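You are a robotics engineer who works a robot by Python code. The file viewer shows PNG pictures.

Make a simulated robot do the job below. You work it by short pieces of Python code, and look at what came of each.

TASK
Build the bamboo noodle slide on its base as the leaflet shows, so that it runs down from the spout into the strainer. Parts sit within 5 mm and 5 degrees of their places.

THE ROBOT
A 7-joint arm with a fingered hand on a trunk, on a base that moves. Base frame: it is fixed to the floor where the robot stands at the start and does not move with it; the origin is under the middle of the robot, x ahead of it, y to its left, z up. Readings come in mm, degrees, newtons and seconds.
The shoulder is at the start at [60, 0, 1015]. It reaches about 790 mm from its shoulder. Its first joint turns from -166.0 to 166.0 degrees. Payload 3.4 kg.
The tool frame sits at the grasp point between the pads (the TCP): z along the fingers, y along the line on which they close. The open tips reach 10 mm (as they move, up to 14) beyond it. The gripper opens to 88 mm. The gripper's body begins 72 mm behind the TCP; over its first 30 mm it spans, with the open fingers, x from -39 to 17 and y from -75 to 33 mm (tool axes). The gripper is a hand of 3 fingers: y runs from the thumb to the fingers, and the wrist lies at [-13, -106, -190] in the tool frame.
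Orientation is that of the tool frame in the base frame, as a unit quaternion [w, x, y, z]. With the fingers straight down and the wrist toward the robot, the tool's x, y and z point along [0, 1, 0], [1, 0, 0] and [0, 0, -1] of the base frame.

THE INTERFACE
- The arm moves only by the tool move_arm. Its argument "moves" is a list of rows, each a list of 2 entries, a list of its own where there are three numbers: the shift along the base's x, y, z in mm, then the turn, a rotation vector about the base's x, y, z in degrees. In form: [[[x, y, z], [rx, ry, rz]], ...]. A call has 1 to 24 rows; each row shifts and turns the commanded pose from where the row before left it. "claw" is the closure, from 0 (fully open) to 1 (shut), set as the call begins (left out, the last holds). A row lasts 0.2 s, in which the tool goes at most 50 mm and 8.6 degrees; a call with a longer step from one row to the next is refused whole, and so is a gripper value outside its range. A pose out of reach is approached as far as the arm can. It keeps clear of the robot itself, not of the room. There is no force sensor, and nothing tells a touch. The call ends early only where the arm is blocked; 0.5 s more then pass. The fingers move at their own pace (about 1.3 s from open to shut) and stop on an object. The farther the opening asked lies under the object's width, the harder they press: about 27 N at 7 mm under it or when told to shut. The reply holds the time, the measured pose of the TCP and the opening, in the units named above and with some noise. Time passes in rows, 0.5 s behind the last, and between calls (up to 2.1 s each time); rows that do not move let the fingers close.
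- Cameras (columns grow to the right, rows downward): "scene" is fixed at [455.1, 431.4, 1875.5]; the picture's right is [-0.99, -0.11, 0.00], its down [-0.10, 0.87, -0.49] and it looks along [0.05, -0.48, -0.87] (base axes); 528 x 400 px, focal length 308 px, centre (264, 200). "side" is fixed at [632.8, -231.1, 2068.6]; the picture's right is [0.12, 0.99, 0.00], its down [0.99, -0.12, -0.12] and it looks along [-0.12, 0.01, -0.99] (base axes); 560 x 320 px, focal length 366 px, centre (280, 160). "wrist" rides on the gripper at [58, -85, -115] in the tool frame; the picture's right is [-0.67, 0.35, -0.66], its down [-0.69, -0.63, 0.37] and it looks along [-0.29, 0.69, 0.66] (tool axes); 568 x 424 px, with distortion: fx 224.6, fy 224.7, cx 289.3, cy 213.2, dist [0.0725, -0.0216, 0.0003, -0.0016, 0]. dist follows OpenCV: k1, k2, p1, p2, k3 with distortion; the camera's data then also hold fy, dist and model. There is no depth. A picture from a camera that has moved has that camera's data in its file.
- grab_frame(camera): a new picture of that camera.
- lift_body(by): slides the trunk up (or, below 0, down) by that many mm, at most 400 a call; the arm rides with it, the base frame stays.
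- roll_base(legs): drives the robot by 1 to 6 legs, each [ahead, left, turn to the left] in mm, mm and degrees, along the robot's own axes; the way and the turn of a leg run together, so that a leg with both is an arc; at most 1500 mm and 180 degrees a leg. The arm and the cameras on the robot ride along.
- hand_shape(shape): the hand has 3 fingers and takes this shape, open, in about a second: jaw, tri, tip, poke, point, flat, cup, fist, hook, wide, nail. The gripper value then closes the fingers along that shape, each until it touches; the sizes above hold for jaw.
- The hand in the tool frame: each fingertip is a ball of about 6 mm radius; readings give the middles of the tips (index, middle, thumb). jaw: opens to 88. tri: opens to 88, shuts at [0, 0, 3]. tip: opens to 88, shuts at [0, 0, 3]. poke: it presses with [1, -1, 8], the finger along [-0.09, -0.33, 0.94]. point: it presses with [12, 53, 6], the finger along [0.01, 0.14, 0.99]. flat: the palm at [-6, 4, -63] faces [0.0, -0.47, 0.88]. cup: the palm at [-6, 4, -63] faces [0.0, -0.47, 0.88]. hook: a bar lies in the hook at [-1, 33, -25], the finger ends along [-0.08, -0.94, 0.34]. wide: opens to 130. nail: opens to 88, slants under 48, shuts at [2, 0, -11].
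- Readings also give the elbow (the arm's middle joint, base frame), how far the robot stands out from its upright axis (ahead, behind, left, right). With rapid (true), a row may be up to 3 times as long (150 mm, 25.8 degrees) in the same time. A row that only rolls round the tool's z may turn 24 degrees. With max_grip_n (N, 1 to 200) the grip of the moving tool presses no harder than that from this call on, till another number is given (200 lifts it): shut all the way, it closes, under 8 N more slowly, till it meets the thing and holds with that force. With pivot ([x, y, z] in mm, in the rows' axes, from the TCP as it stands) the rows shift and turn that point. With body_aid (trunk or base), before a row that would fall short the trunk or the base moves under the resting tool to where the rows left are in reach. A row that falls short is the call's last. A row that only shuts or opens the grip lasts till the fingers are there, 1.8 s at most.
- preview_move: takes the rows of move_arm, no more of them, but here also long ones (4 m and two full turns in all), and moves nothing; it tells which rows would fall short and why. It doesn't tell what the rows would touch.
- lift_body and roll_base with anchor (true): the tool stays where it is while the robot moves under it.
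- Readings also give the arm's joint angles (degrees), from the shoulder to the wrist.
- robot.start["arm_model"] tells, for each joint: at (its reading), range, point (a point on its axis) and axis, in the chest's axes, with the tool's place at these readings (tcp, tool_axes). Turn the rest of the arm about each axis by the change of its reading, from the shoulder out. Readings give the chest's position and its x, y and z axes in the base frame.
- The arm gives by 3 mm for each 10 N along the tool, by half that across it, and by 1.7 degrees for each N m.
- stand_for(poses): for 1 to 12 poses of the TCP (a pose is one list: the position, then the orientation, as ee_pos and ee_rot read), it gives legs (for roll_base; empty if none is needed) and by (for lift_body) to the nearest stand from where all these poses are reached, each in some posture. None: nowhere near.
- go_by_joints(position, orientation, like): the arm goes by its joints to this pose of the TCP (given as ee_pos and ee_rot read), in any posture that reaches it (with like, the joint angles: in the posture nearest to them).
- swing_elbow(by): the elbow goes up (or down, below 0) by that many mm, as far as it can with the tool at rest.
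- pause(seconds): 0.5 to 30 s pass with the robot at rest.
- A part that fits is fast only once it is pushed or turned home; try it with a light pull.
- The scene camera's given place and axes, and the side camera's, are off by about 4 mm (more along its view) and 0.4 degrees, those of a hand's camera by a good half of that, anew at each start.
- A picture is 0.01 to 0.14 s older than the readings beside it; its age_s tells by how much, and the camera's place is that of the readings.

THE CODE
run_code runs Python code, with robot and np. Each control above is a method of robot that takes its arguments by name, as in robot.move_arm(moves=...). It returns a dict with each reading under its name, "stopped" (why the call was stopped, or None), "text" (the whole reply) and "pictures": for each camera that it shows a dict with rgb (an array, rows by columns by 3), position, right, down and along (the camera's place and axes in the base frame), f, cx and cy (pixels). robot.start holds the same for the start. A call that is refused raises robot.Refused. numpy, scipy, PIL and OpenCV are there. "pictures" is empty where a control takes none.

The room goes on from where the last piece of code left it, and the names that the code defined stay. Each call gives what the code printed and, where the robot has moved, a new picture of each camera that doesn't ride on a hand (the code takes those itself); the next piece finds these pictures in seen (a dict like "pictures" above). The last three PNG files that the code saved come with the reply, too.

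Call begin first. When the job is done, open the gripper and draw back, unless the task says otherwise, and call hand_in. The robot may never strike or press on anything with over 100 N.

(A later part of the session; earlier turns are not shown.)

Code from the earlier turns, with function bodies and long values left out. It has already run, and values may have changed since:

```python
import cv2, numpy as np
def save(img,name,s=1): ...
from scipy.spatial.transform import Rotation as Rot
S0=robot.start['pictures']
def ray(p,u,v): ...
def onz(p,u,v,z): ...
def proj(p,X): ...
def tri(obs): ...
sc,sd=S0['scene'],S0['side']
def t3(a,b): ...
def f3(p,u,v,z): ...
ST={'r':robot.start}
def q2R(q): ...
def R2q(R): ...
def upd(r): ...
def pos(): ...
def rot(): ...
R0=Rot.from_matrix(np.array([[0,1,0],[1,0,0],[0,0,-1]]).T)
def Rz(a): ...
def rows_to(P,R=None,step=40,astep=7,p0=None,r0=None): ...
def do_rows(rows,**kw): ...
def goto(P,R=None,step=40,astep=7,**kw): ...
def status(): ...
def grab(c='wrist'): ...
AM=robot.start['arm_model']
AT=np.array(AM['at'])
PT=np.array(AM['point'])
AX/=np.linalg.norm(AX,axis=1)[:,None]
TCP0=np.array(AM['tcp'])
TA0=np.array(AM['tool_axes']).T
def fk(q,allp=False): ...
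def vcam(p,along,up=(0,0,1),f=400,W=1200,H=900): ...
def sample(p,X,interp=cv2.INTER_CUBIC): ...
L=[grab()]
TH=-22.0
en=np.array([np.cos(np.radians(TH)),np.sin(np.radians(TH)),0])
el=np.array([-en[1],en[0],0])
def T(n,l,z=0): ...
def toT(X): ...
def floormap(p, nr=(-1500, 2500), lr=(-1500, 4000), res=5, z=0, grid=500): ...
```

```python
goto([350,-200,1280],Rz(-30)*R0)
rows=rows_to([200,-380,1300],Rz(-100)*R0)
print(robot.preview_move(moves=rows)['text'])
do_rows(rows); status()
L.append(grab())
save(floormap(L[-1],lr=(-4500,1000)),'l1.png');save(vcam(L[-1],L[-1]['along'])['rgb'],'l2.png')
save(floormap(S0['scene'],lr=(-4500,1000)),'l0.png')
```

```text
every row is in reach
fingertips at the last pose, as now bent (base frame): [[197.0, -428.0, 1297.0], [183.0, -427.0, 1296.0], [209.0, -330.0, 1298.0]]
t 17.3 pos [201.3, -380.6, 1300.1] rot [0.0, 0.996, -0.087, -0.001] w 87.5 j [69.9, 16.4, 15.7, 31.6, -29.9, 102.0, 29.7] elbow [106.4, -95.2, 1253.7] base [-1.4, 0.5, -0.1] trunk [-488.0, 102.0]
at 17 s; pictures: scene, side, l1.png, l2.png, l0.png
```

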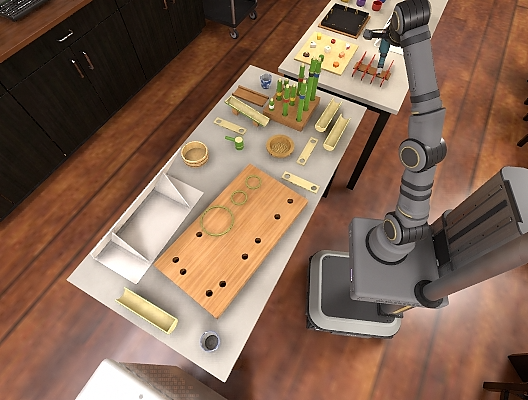

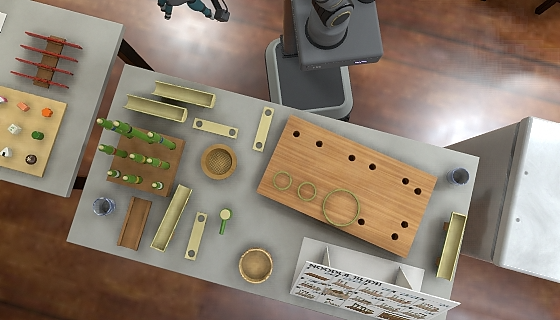

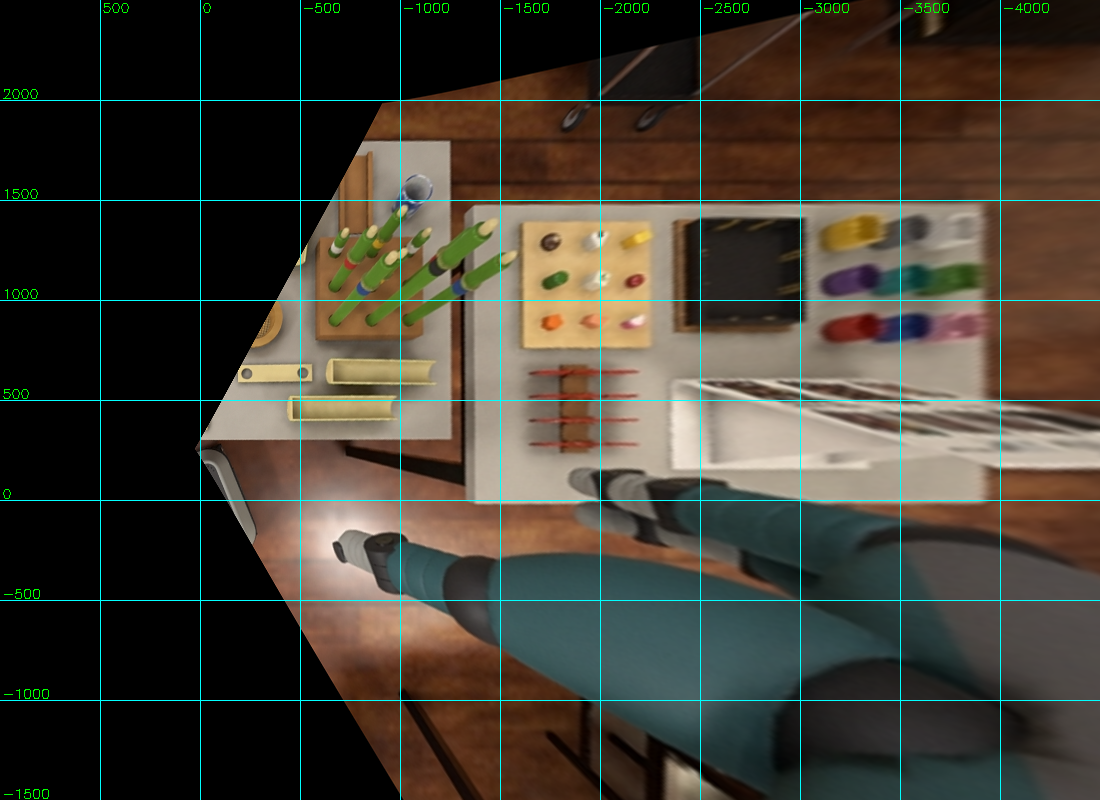

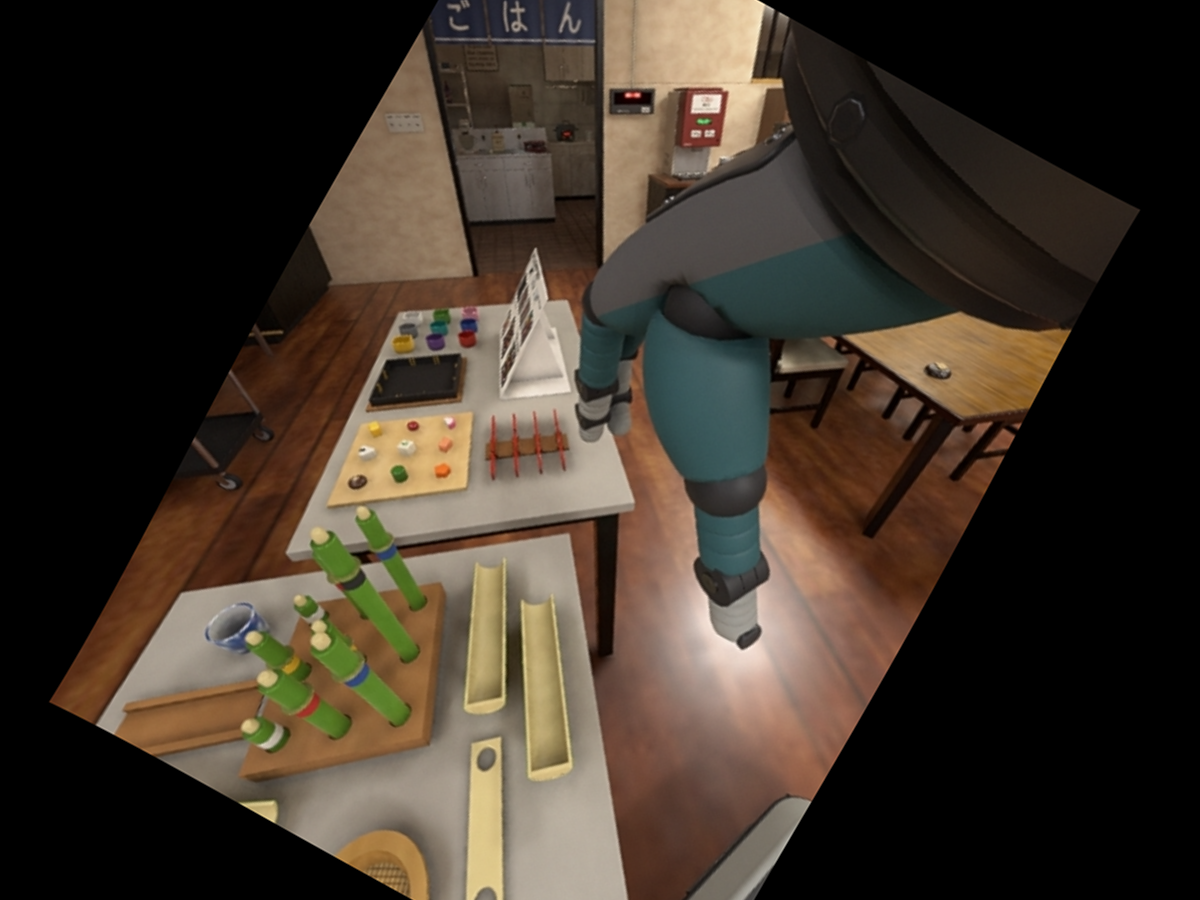

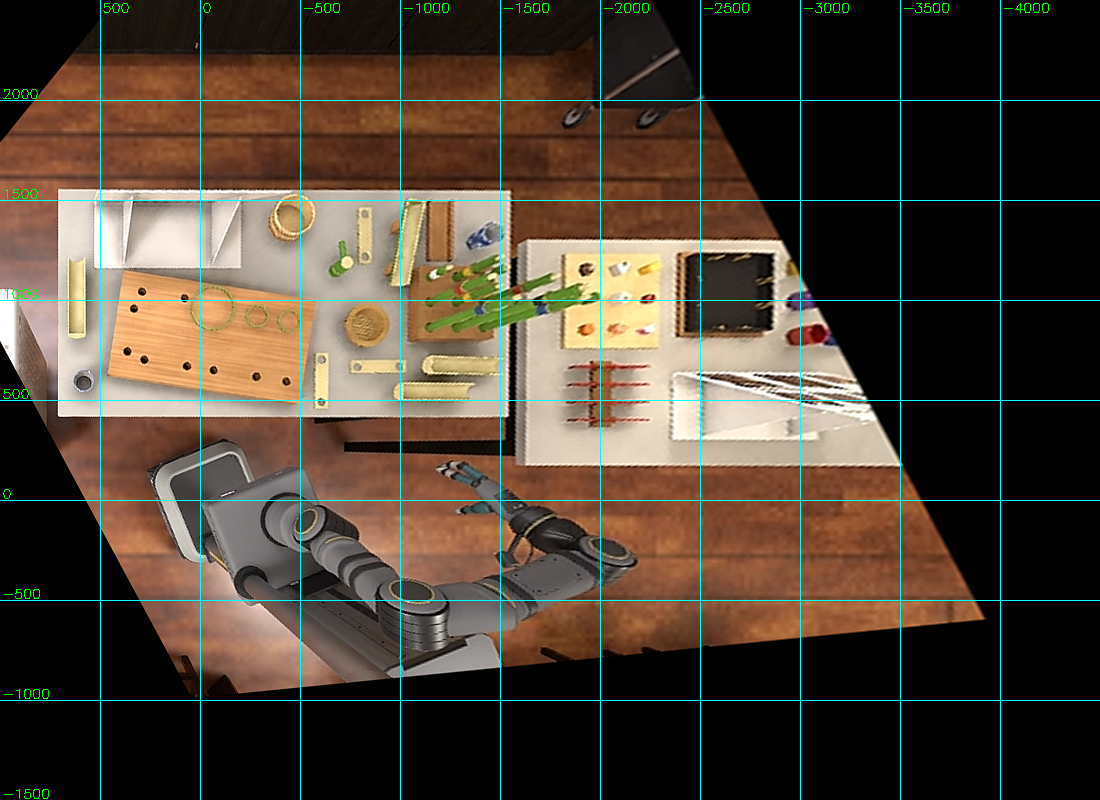

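```python
goto([330,-200,1250],Rz(-30)*R0)
rows=rows_to([300,-60,1180],Rz(15)*R0)
print(robot.preview_move(moves=rows)['text'])
do_rows(rows); status(); print(ST['r']['stands out'])
def base(): return np.array(ST['r']['robot x, y, heading'],float)
def baseT():
    b=base();t=toT([b[0],b[1],0]);return np.array([t[0],t[1],b[2]-TH])
def drive(n,l,h=None,**kw):
    # straight move then turn (table frame; h=0 faces +n)
    b=base();d=T(n,l)[:2]-b[:2];a=np.radians(b[2])
    ah=d@[np.cos(a),np.sin(a)];lf=d@[-np.sin(a),np.cos(a)]
    legs=[];k=int(np.ceil(np.hypot(ah,lf)/1400))
    if np.hypot(ah,lf)>3: legs+=[[float(ah/k),float(lf/k),0]]*k
    if h is not None:
        dh=(h+TH-b[2]+180)%360-180
        if abs(dh)>.3: legs.append([0,0,float(dh)])
    if legs: upd(robot.roll_base(legs=legs,**kw))
    print('baseT',baseT())
drive(-260,0,-90); status()
L.append(grab())
save(floormap(L[-1],lr=(-4500,1000)),'l1.png');save(vcam(L[-1],L[-1]['along'])['rgb'],'l2.png')
```

```text
every row is in reach
fingertips at the last pose, as now bent (base frame): [[349.0, -42.0, 1177.0], [353.0, -55.0, 1176.0], [254.0, -72.0, 1178.0]]
t 21.9 pos [302.7, -58.4, 1179.2] rot [0.0, 0.611, 0.792, 0.001] w 87.5 j [47.5, -33.6, 6.6, 107.2, 33.8, 84.2, -52.8] elbow [-19.1, 85.3, 1248.3] base [-1.4, 0.5, -0.1] trunk [-488.0, 102.0]
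[368.0, 245.0, 241.0, 237.0]
baseT [-260.3   -0.9  -91.2]
t 28.3 pos [-415.6, -156.2, 1178.3] rot [0.0, 0.997, -0.076, 0.003] w 87.5 j [47.4, -33.6, 6.6, 107.3, 33.8, 84.2, -52.7] elbow [-154.5, 76.4, 1247.7] base [-241.7, 96.7, -113.2] trunk [-488.0, 102.0]
at 28 s; pictures: scene, side, l1.png, l2.png
```

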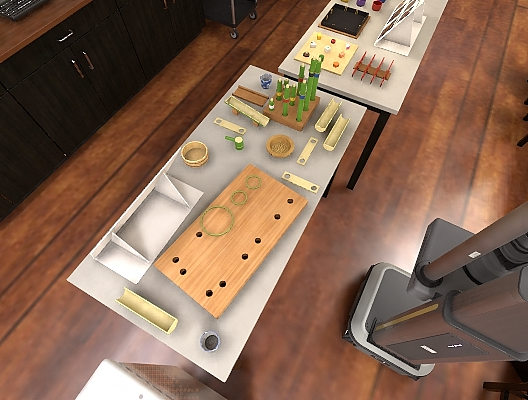

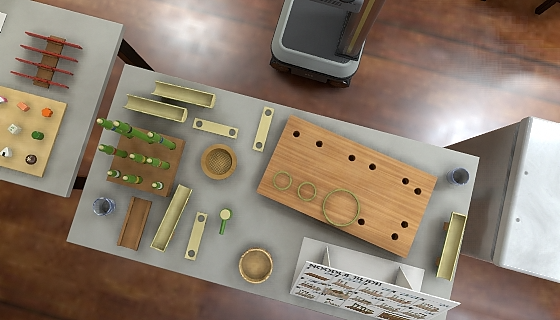

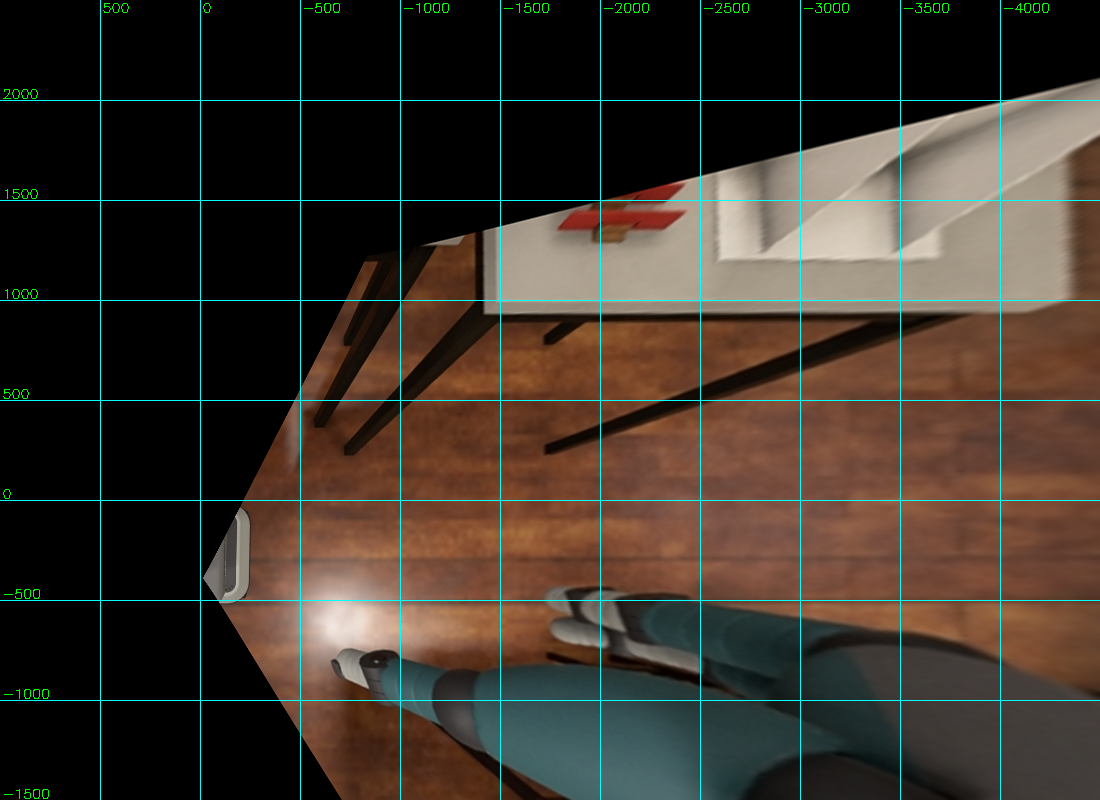

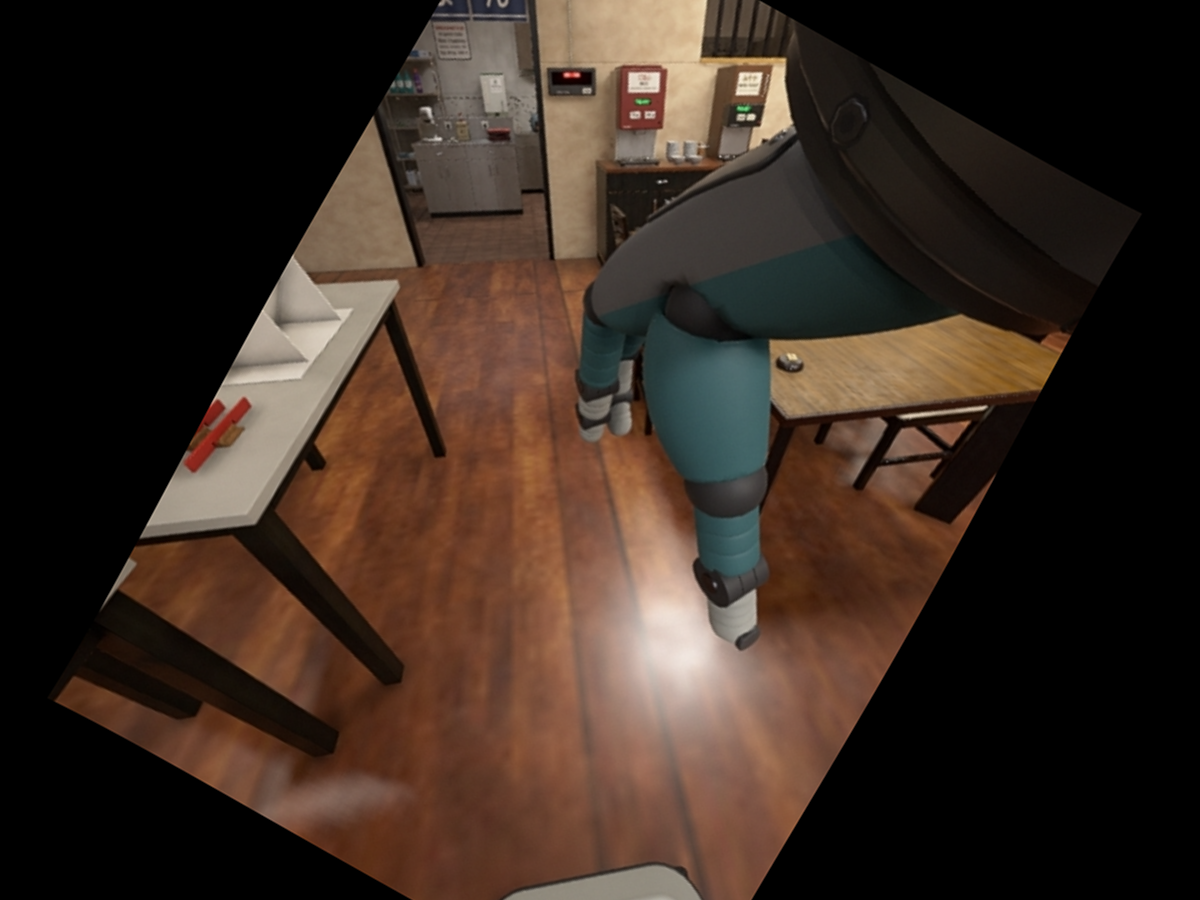

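```python
drive(-200,-1200,-90)
drive(-150,-2200,-90)
drive(150,-2400,0)
L.append(grab())
save(floormap(L[-1],lr=(-4500,1000)),'l1.png');save(vcam(L[-1],L[-1]['along'])['rgb'],'l2.png')
```

```text
baseT [ -202.3 -1197.    -90.1]
baseT [ -154.5 -2192.2   -90.5]
baseT [  149.  -2401.7    -2.9]
at 46 s; pictures: scene, side, l1.png, l2.png
```

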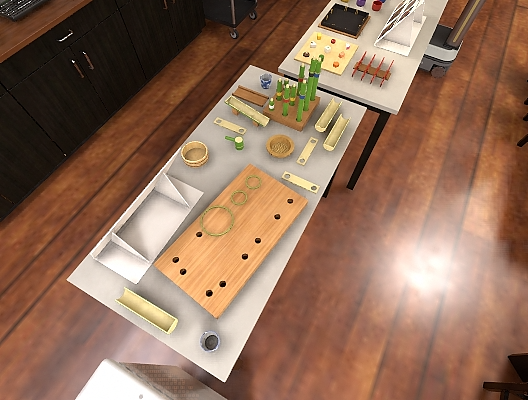

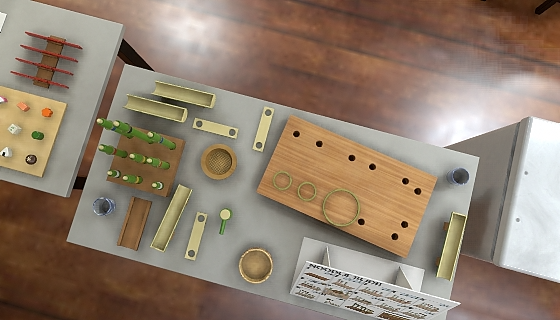

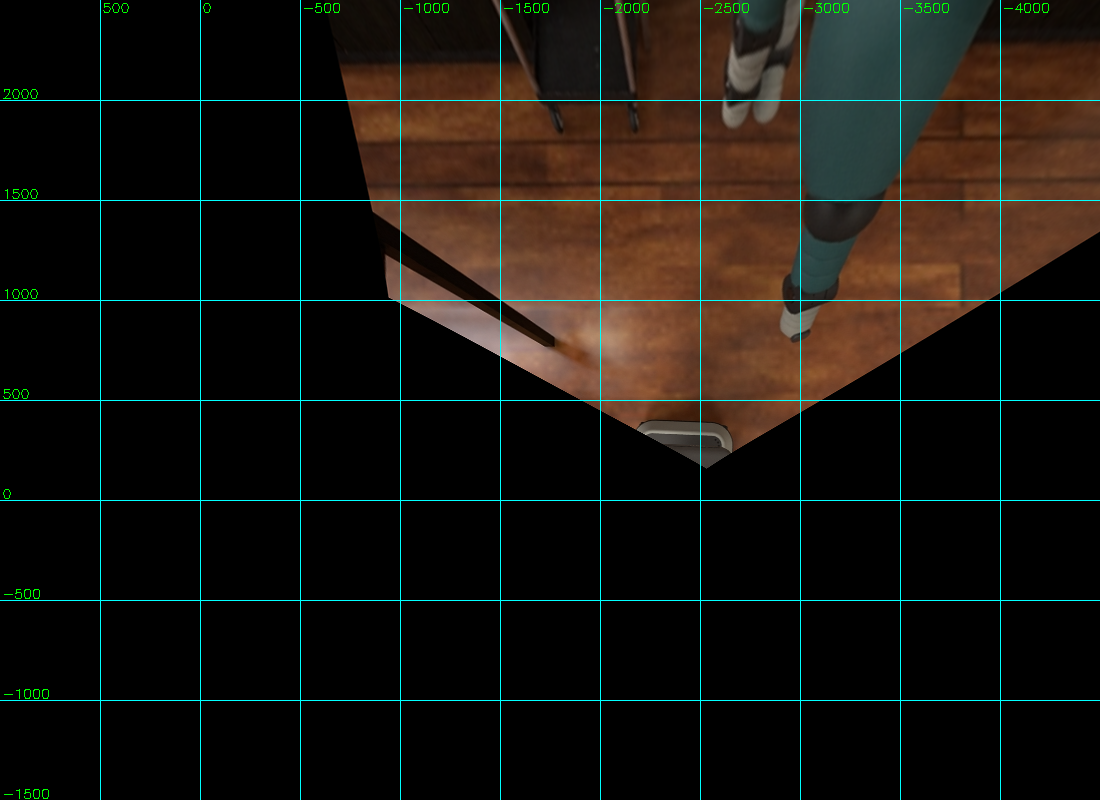

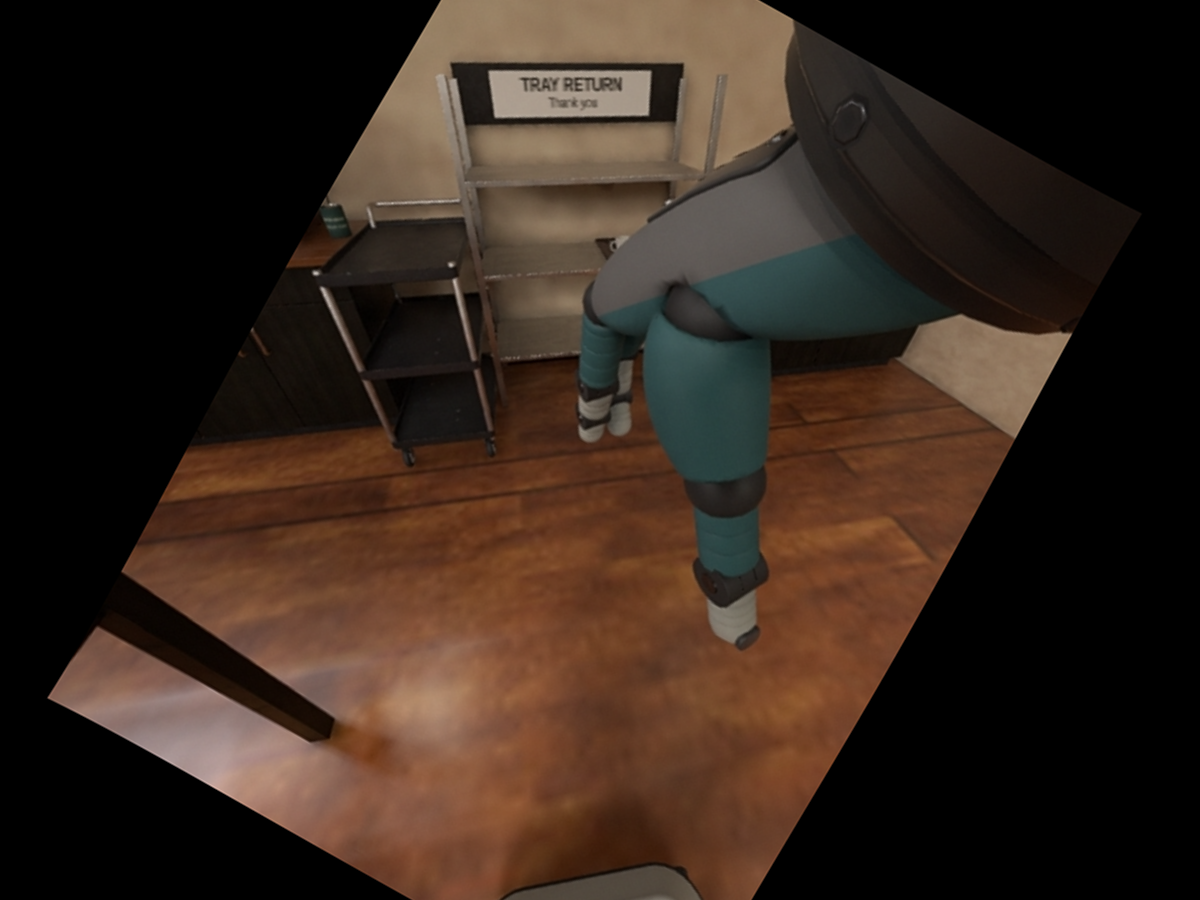

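```python
drive(1300,-2400,90)
L.append(grab())
save(floormap(L[-1],lr=(-3000,2500)),'l1.png');save(vcam(L[-1],L[-1]['along'])['rgb'],'l2.png')
```

```text
baseT [ 1304.  -2409.1    89.6]
at 56 s; pictures: scene, side, l1.png, l2.png
```

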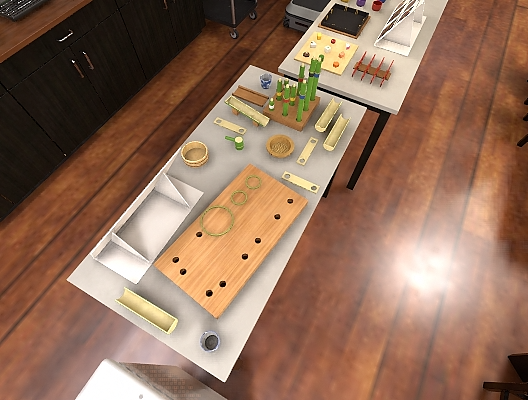

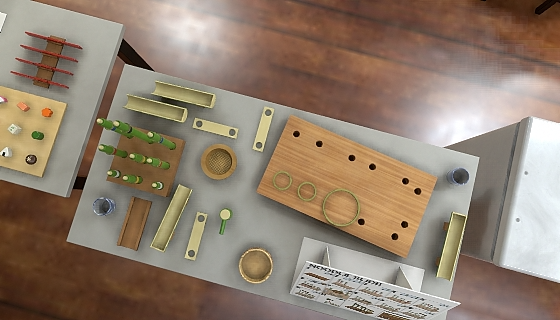

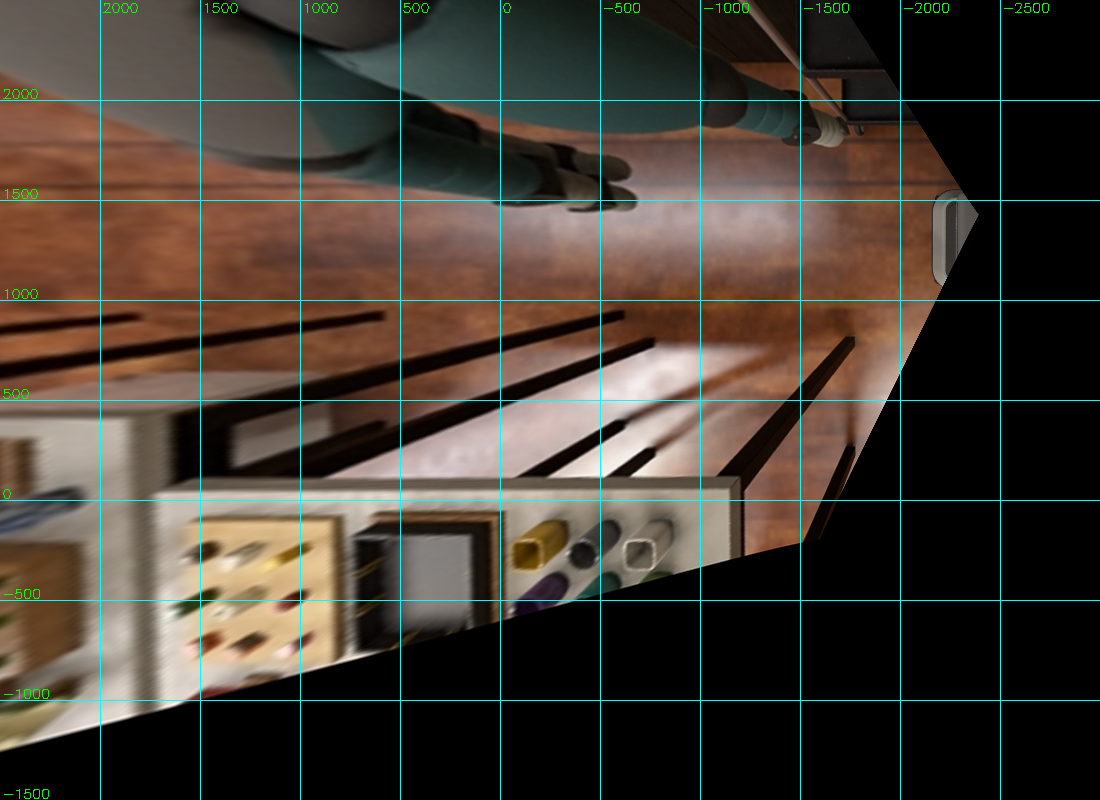

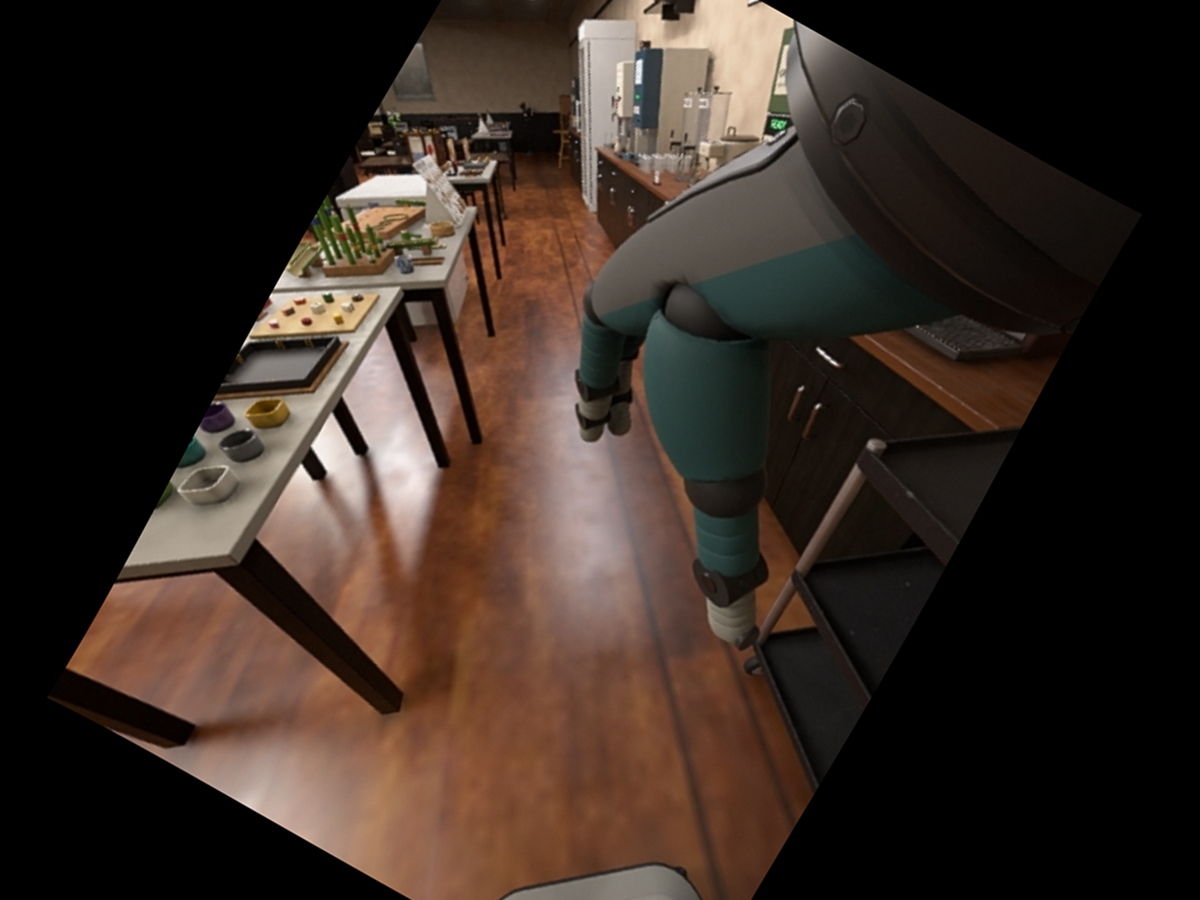

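```python
drive(1350,-1250,90)
drive(1580,300,180)
status()
L.append(grab())
save(vcam(L[-1],L[-1]['along'],f=600)['rgb'],'l2.png')
```

```text
baseT [ 1346.9 -1265.3    90.3]
baseT [1579.   296.5  179.2]
t 73.4 pos [1319.4, -149.2, 1179.9] rot [-0.002, -0.658, 0.753, -0.002] w 87.5 j [47.4, -33.6, 6.6, 107.3, 33.8, 84.2, -52.7] elbow [1558.5, -405.6, 1250.5] base [1575.1, -316.6, 157.2] trunk [-488.0, 102.0]
at 73 s; pictures: scene, side, l2.png
```

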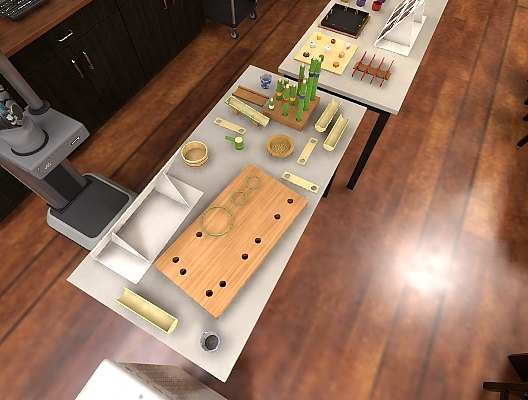

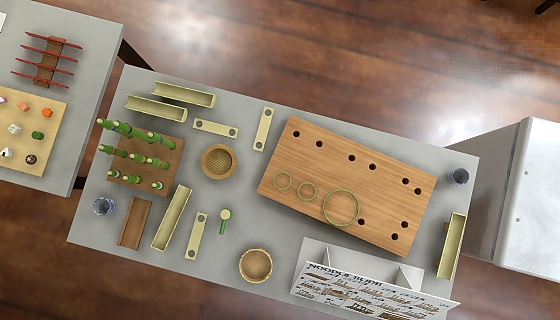

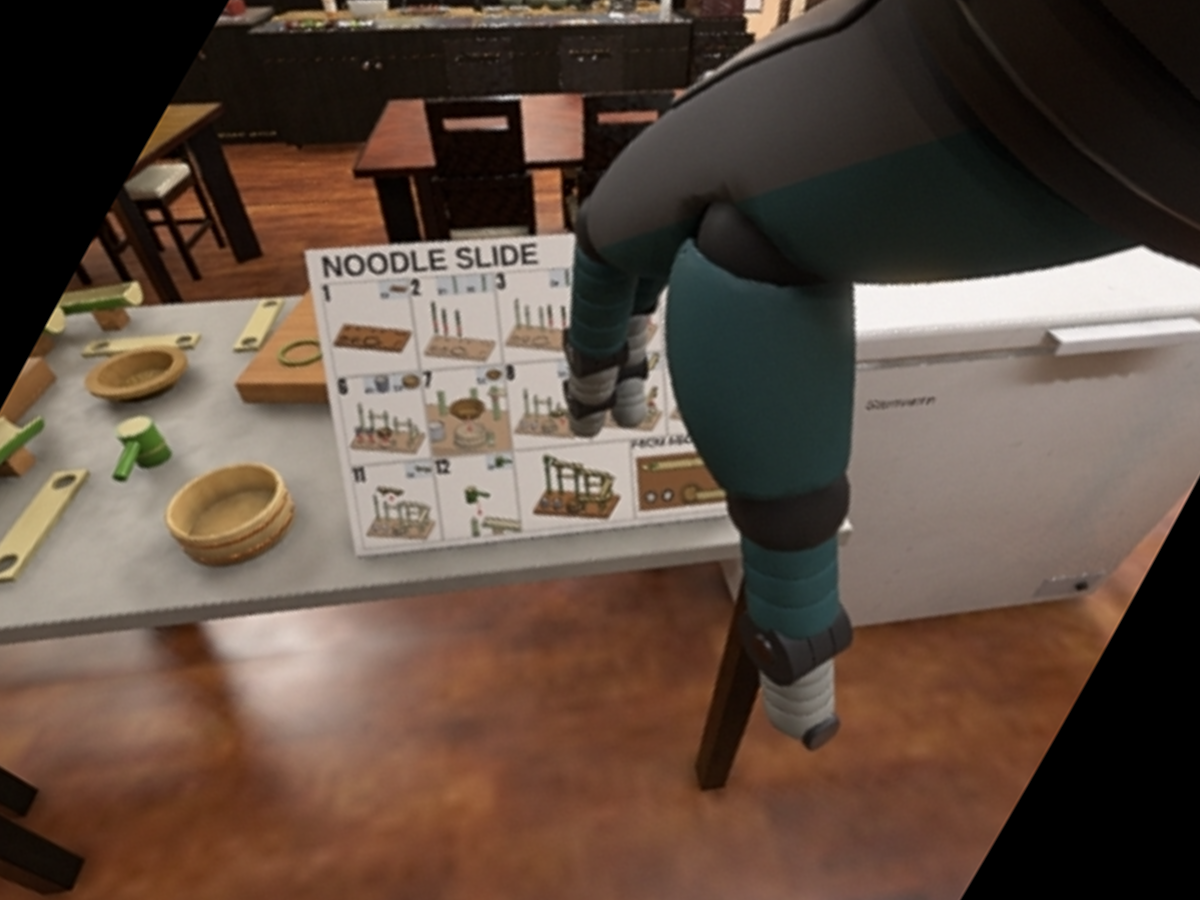

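```python
upd(robot.hand_shape(shape='fist'))
def RT(yaw): return Rz(TH+yaw)*R0   # tool down, tool y along table-frame yaw
goto(T(1230,470,1130),RT(180)); status(); A1=grab()
goto(T(1200,300,1080),RT(215)); status(); A2=grab()
V1=vcam(A1,T(-1,0,-.4),f=700);V2=vcam(A2,T(-1,0,-.4),f=700)
save(V1['rgb'],'l1.png');save(V2['rgb'],'l2.png')
```

```text
t 76.5 pos [1315.4, -24.5, 1127.7] rot [-0.001, -0.558, 0.83, 0.001] w 0.1 j [51.1, -17.4, 5.0, 105.4, 30.0, 67.3, -52.1] elbow [1534.9, -342.4, 1271.5] base [1575.1, -316.6, 157.1] trunk [-488.0, 102.0]
t 78.4 pos [1226.1, -171.8, 1081.3] rot [-0.002, 0.782, -0.623, 0.001] w 0.1 j [36.5, -21.4, 14.9, 116.4, 39.0, 67.2, -67.2] elbow [1543.6, -358.0, 1267.4] base [1575.1, -316.6, 157.1] trunk [-488.0, 102.0]
at 78 s; pictures: scene, side, l1.png, l2.png
```

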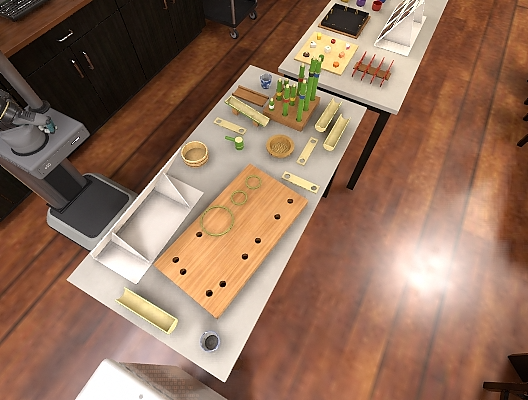

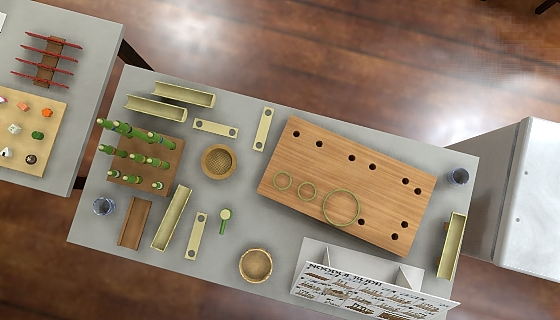

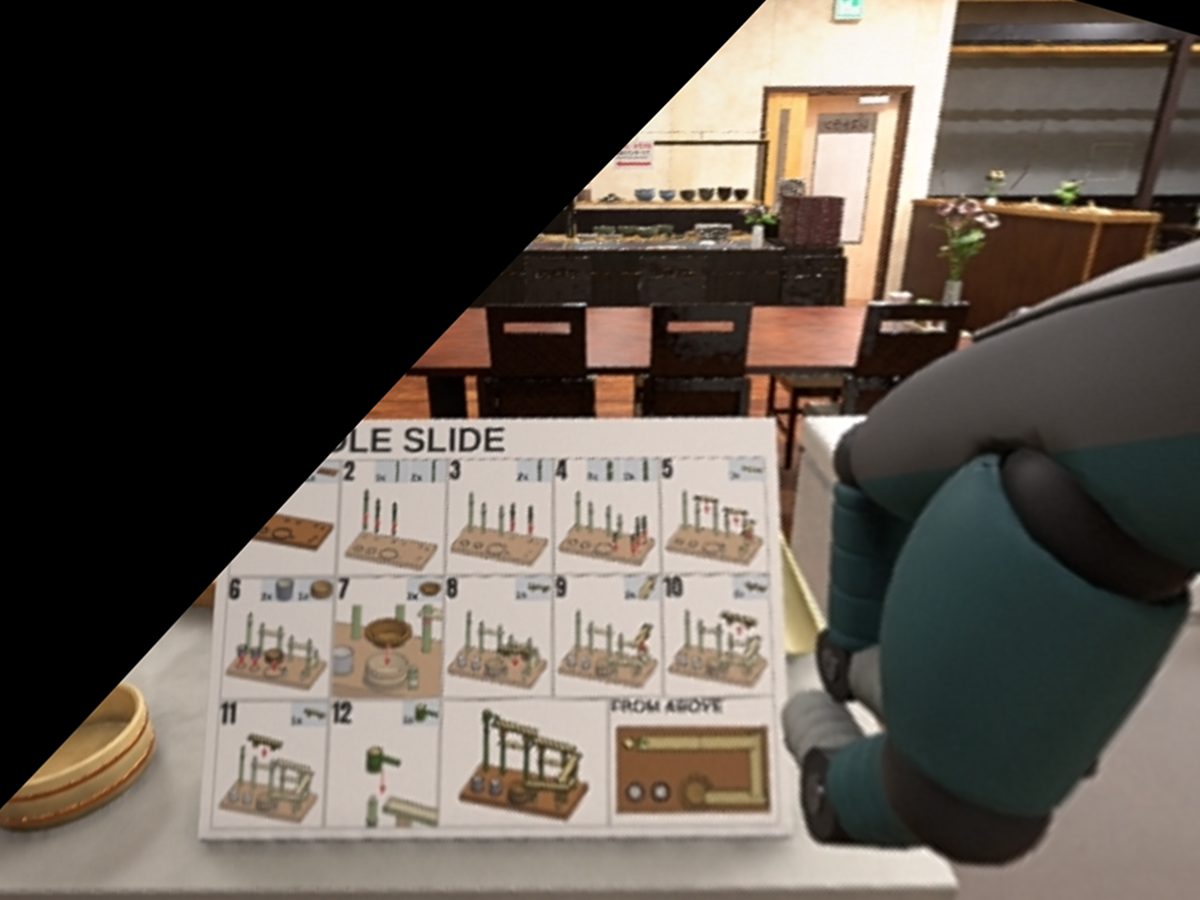

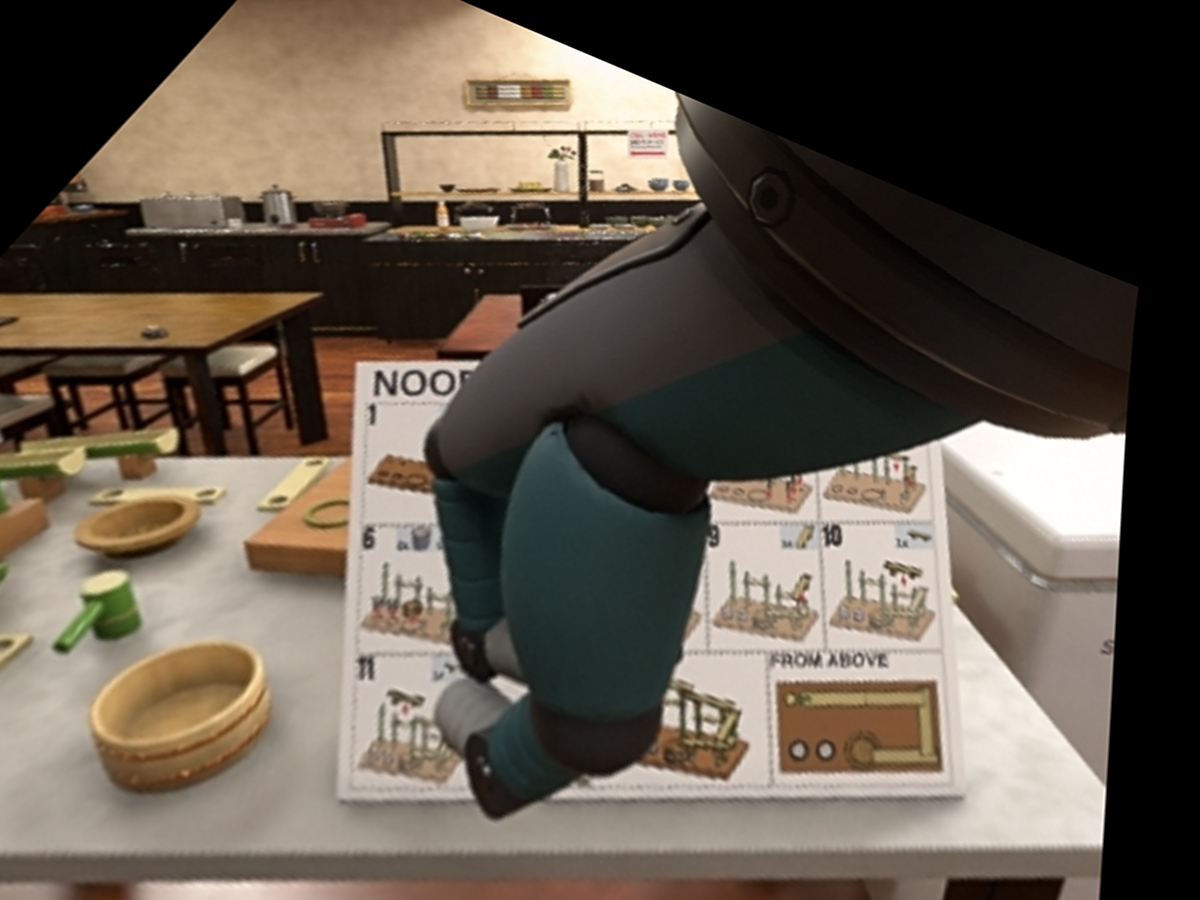

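```python
V0=vcam(L[-1],L[-1]['along'],f=600)
BL=tri([(V1,199,836),(V2,338,798),(V0,357,556)]);BR=tri([(V1,791,833),(V2,965,794)]);TL=tri([(V2,356,362),(V0,305,251)])
P10=tri([(V1,662,577),(V2,821,523)]);P6=tri([(V1,228,577),(V2,362,526)])
for x in (BL,BR,TL,P10,P6): print(toT(x[0]),x[1])
print(toT(onz(sd,870/3,878/3,815)),toT(onz(sd,919/3,785/3,TL[0][2])),toT(onz(sd,1382/3,910/3,TL[0][2])))
```

```text
[956.7 128.4 807.8] [0.3 1.3 1.3]
[957.  545.5 812.2] [0.5 0.5]
[ 828.8  133.2 1074.1] [0.5 0.5]
[873.  456.3 969.6] [1.6 1.6]
[866.1 135.1 964.3] [0.9 0.9]
[947.1 130.1 815. ] [ 802.7  129.5 1074.1] [ 801.4  545.7 1074.1]
at 78 s; pictures: none, as the robot has not moved
```

```python
LO=T(957,127,809);Lu=el.copy();Lv=-0.454*en+np.array([0,0,0.891]);Lw=0.891*en+np.array([0,0,.454])
CAM=np.array([58,-85,-115.])
d=np.array([0.3,0.62,0.72]);d/=np.linalg.norm(d)
Rb=RT(205);a=Rb.apply(d);ax=np.cross(a,-Lw);RL=Rot.from_rotvec(ax/np.linalg.norm(ax)*np.arccos(a@-Lw))*Rb
def leafpose(u,v,dist): return LO+u*Lu+v*Lv+dist*Lw-RL.apply(CAM)
def leafrect(p,u0,u1,v0,v1,res=0.2):
    uu,vv=np.meshgrid(np.arange(u0,u1,res),np.arange(v1,v0,-res))
    return sample(p,LO+uu[...,None]*Lu+vv[...,None]*Lv)
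box=np.array([[x,y,z] for x in(-24,23) for y in(-44,35) for z in(-109,-10)])
P=leafpose(50,230,185);W=P+RL.apply(box);print('clear',((W-LO)@Lw).min(), (leafpose(50,50,185)+RL.apply(box))[:,2].min())
rows=rows_to(P,RL);print(robot.preview_move(moves=rows)['text'])
LF={}
do_rows(rows);status()
LF[(50,230)]=grab()
save(leafrect(LF[(50,230)],-20,220,100,310),'l1.png');save(LF[(50,230)]['rgb'],'l2.png',2)
```

```text
clear 44.99485377038731 876.6796583603705
every row is in reach
fingertips at the last pose, as now bent (base frame): [[955.0, -112.0, 1092.0], [962.0, -103.0, 1095.0], [926.0, -100.0, 1069.0]]
t 80.6 pos [943.5, -83.5, 1054.3] rot [0.035, -0.495, 0.824, 0.272] w 0.1 j [8.1, 27.6, 25.4, 81.4, -81.1, 36.0, 61.8] elbow [1387.8, -233.4, 1231.2] base [1575.1, -316.6, 157.1] trunk [-488.0, 102.0]
at 81 s; pictures: scene, side, l1.png, l2.png
```

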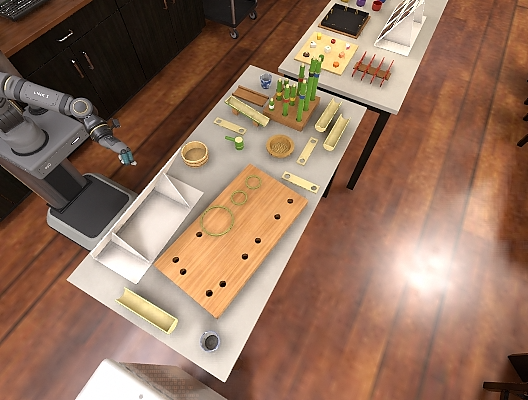

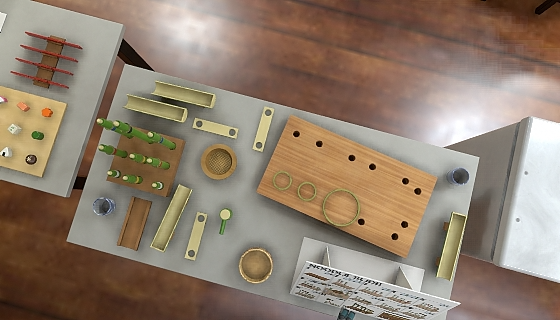

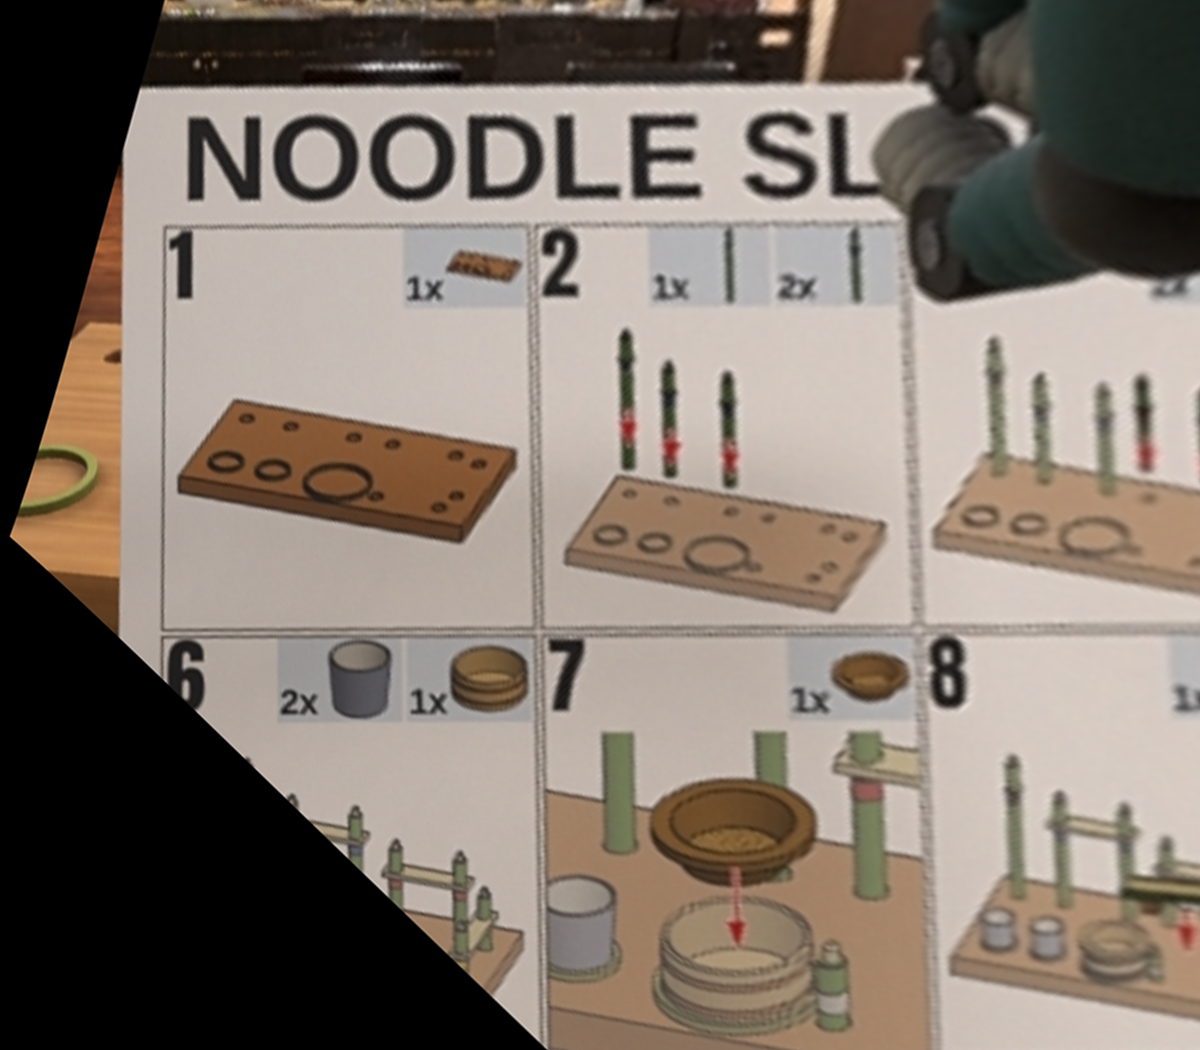

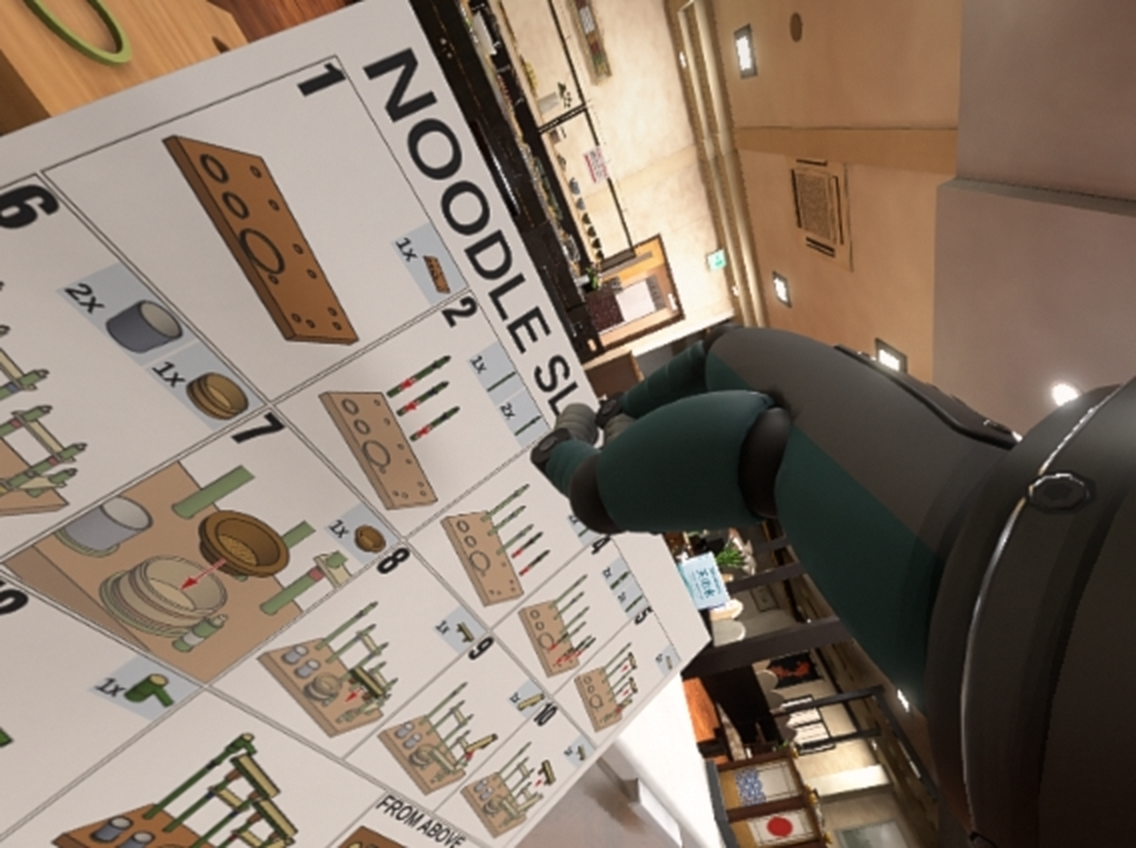

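```python
PAN={}
for i,u in enumerate([50,127,205,283,361]):
    PAN[i+1]=(u,222);PAN[i+6]=(u,138)
PAN[11]=(50,54);PAN[12]=(127,54);PAN['fin']=(222,54);PAN['top']=(340,54)
FR={}
rng=np.random.default_rng(0)
def scan(k,n=6,dist=172):
    u,v=PAN[k];FR.setdefault(k,[])
    for j in range(n):
        du,dv=rng.uniform(-8,8,2)
        r=goto(leafpose(u-5+du,v+22+dv,dist),RL)
        if r['stopped']: return False
        FR[k].append(grab())
    return True
def stack(k,hw=42,hh=45,res=0.1,sharp=1.0):
    u,v=PAN[k]
    ims=[leafrect(p,u-hw,u+hw,v-hh,v+hh,res).astype(np.float32) for p in FR[k]]
    ms=[(leafrect({**p,'rgb':np.full_like(p['rgb'],255)},u-hw,u+hw,v-hh,v+hh,res)[...,0]>250).astype(np.uint8) for p in FR[k]]
    ms=[cv2.erode(m,np.ones((15,15))) for m in ms]
    i0=int(np.argmax([m.sum() for m in ms]))
    g0=cv2.GaussianBlur(ims[i0].mean(2),(0,0),3);acc=np.zeros_like(ims[0]);wt=np.zeros(g0.shape,np.float32)
    for im,m in zip(ims,ms):
        H=np.eye(3,dtype=np.float32)
        try:
            _,H=cv2.findTransformECC(g0,cv2.GaussianBlur(im.mean(2),(0,0),3),H,cv2.MOTION_HOMOGRAPHY,(3,60,1e-6),m,5)
        except Exception as e: print('ecc fail');continue
        sz=g0.shape[::-1]
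        w=cv2.warpPerspective(m.astype(np.float32),H,sz,flags=cv2.INTER_LINEAR|cv2.WARP_INVERSE_MAP)
        acc+=cv2.warpPerspective(im,H,sz,flags=cv2.INTER_CUBIC|cv2.WARP_INVERSE_MAP)*w[...,None];wt+=w
    o=acc/np.maximum(wt,1e-3)[...,None]
    o=o+sharp*(o-cv2.GaussianBlur(o,(0,0),0.5/res))
    wb=np.percentile(o.reshape(-1,3),85,axis=0)
    return np.clip((np.clip(o/wb,0,2)**0.8)*240,0,255).astype(np.uint8)
for k in (2,3,4,5):
    if not scan(k): break
status()
save(np.hstack([stack(2),stack(3)]),'l1.png');save(np.hstack([stack(4),stack(5)]),'l2.png')
```

```text
t 99.7 pos [1037.5, 202.2, 1063.1] rot [0.034, -0.494, 0.825, 0.272] w 0.1 j [46.6, 49.4, 46.4, 53.3, -51.2, 24.8, -1.2] elbow [1424.3, -106.2, 1167.8] base [1575.1, -316.6, 157.1] trunk [-488.0, 102.0]
at 100 s; pictures: scene, side, l1.png, l2.png
```

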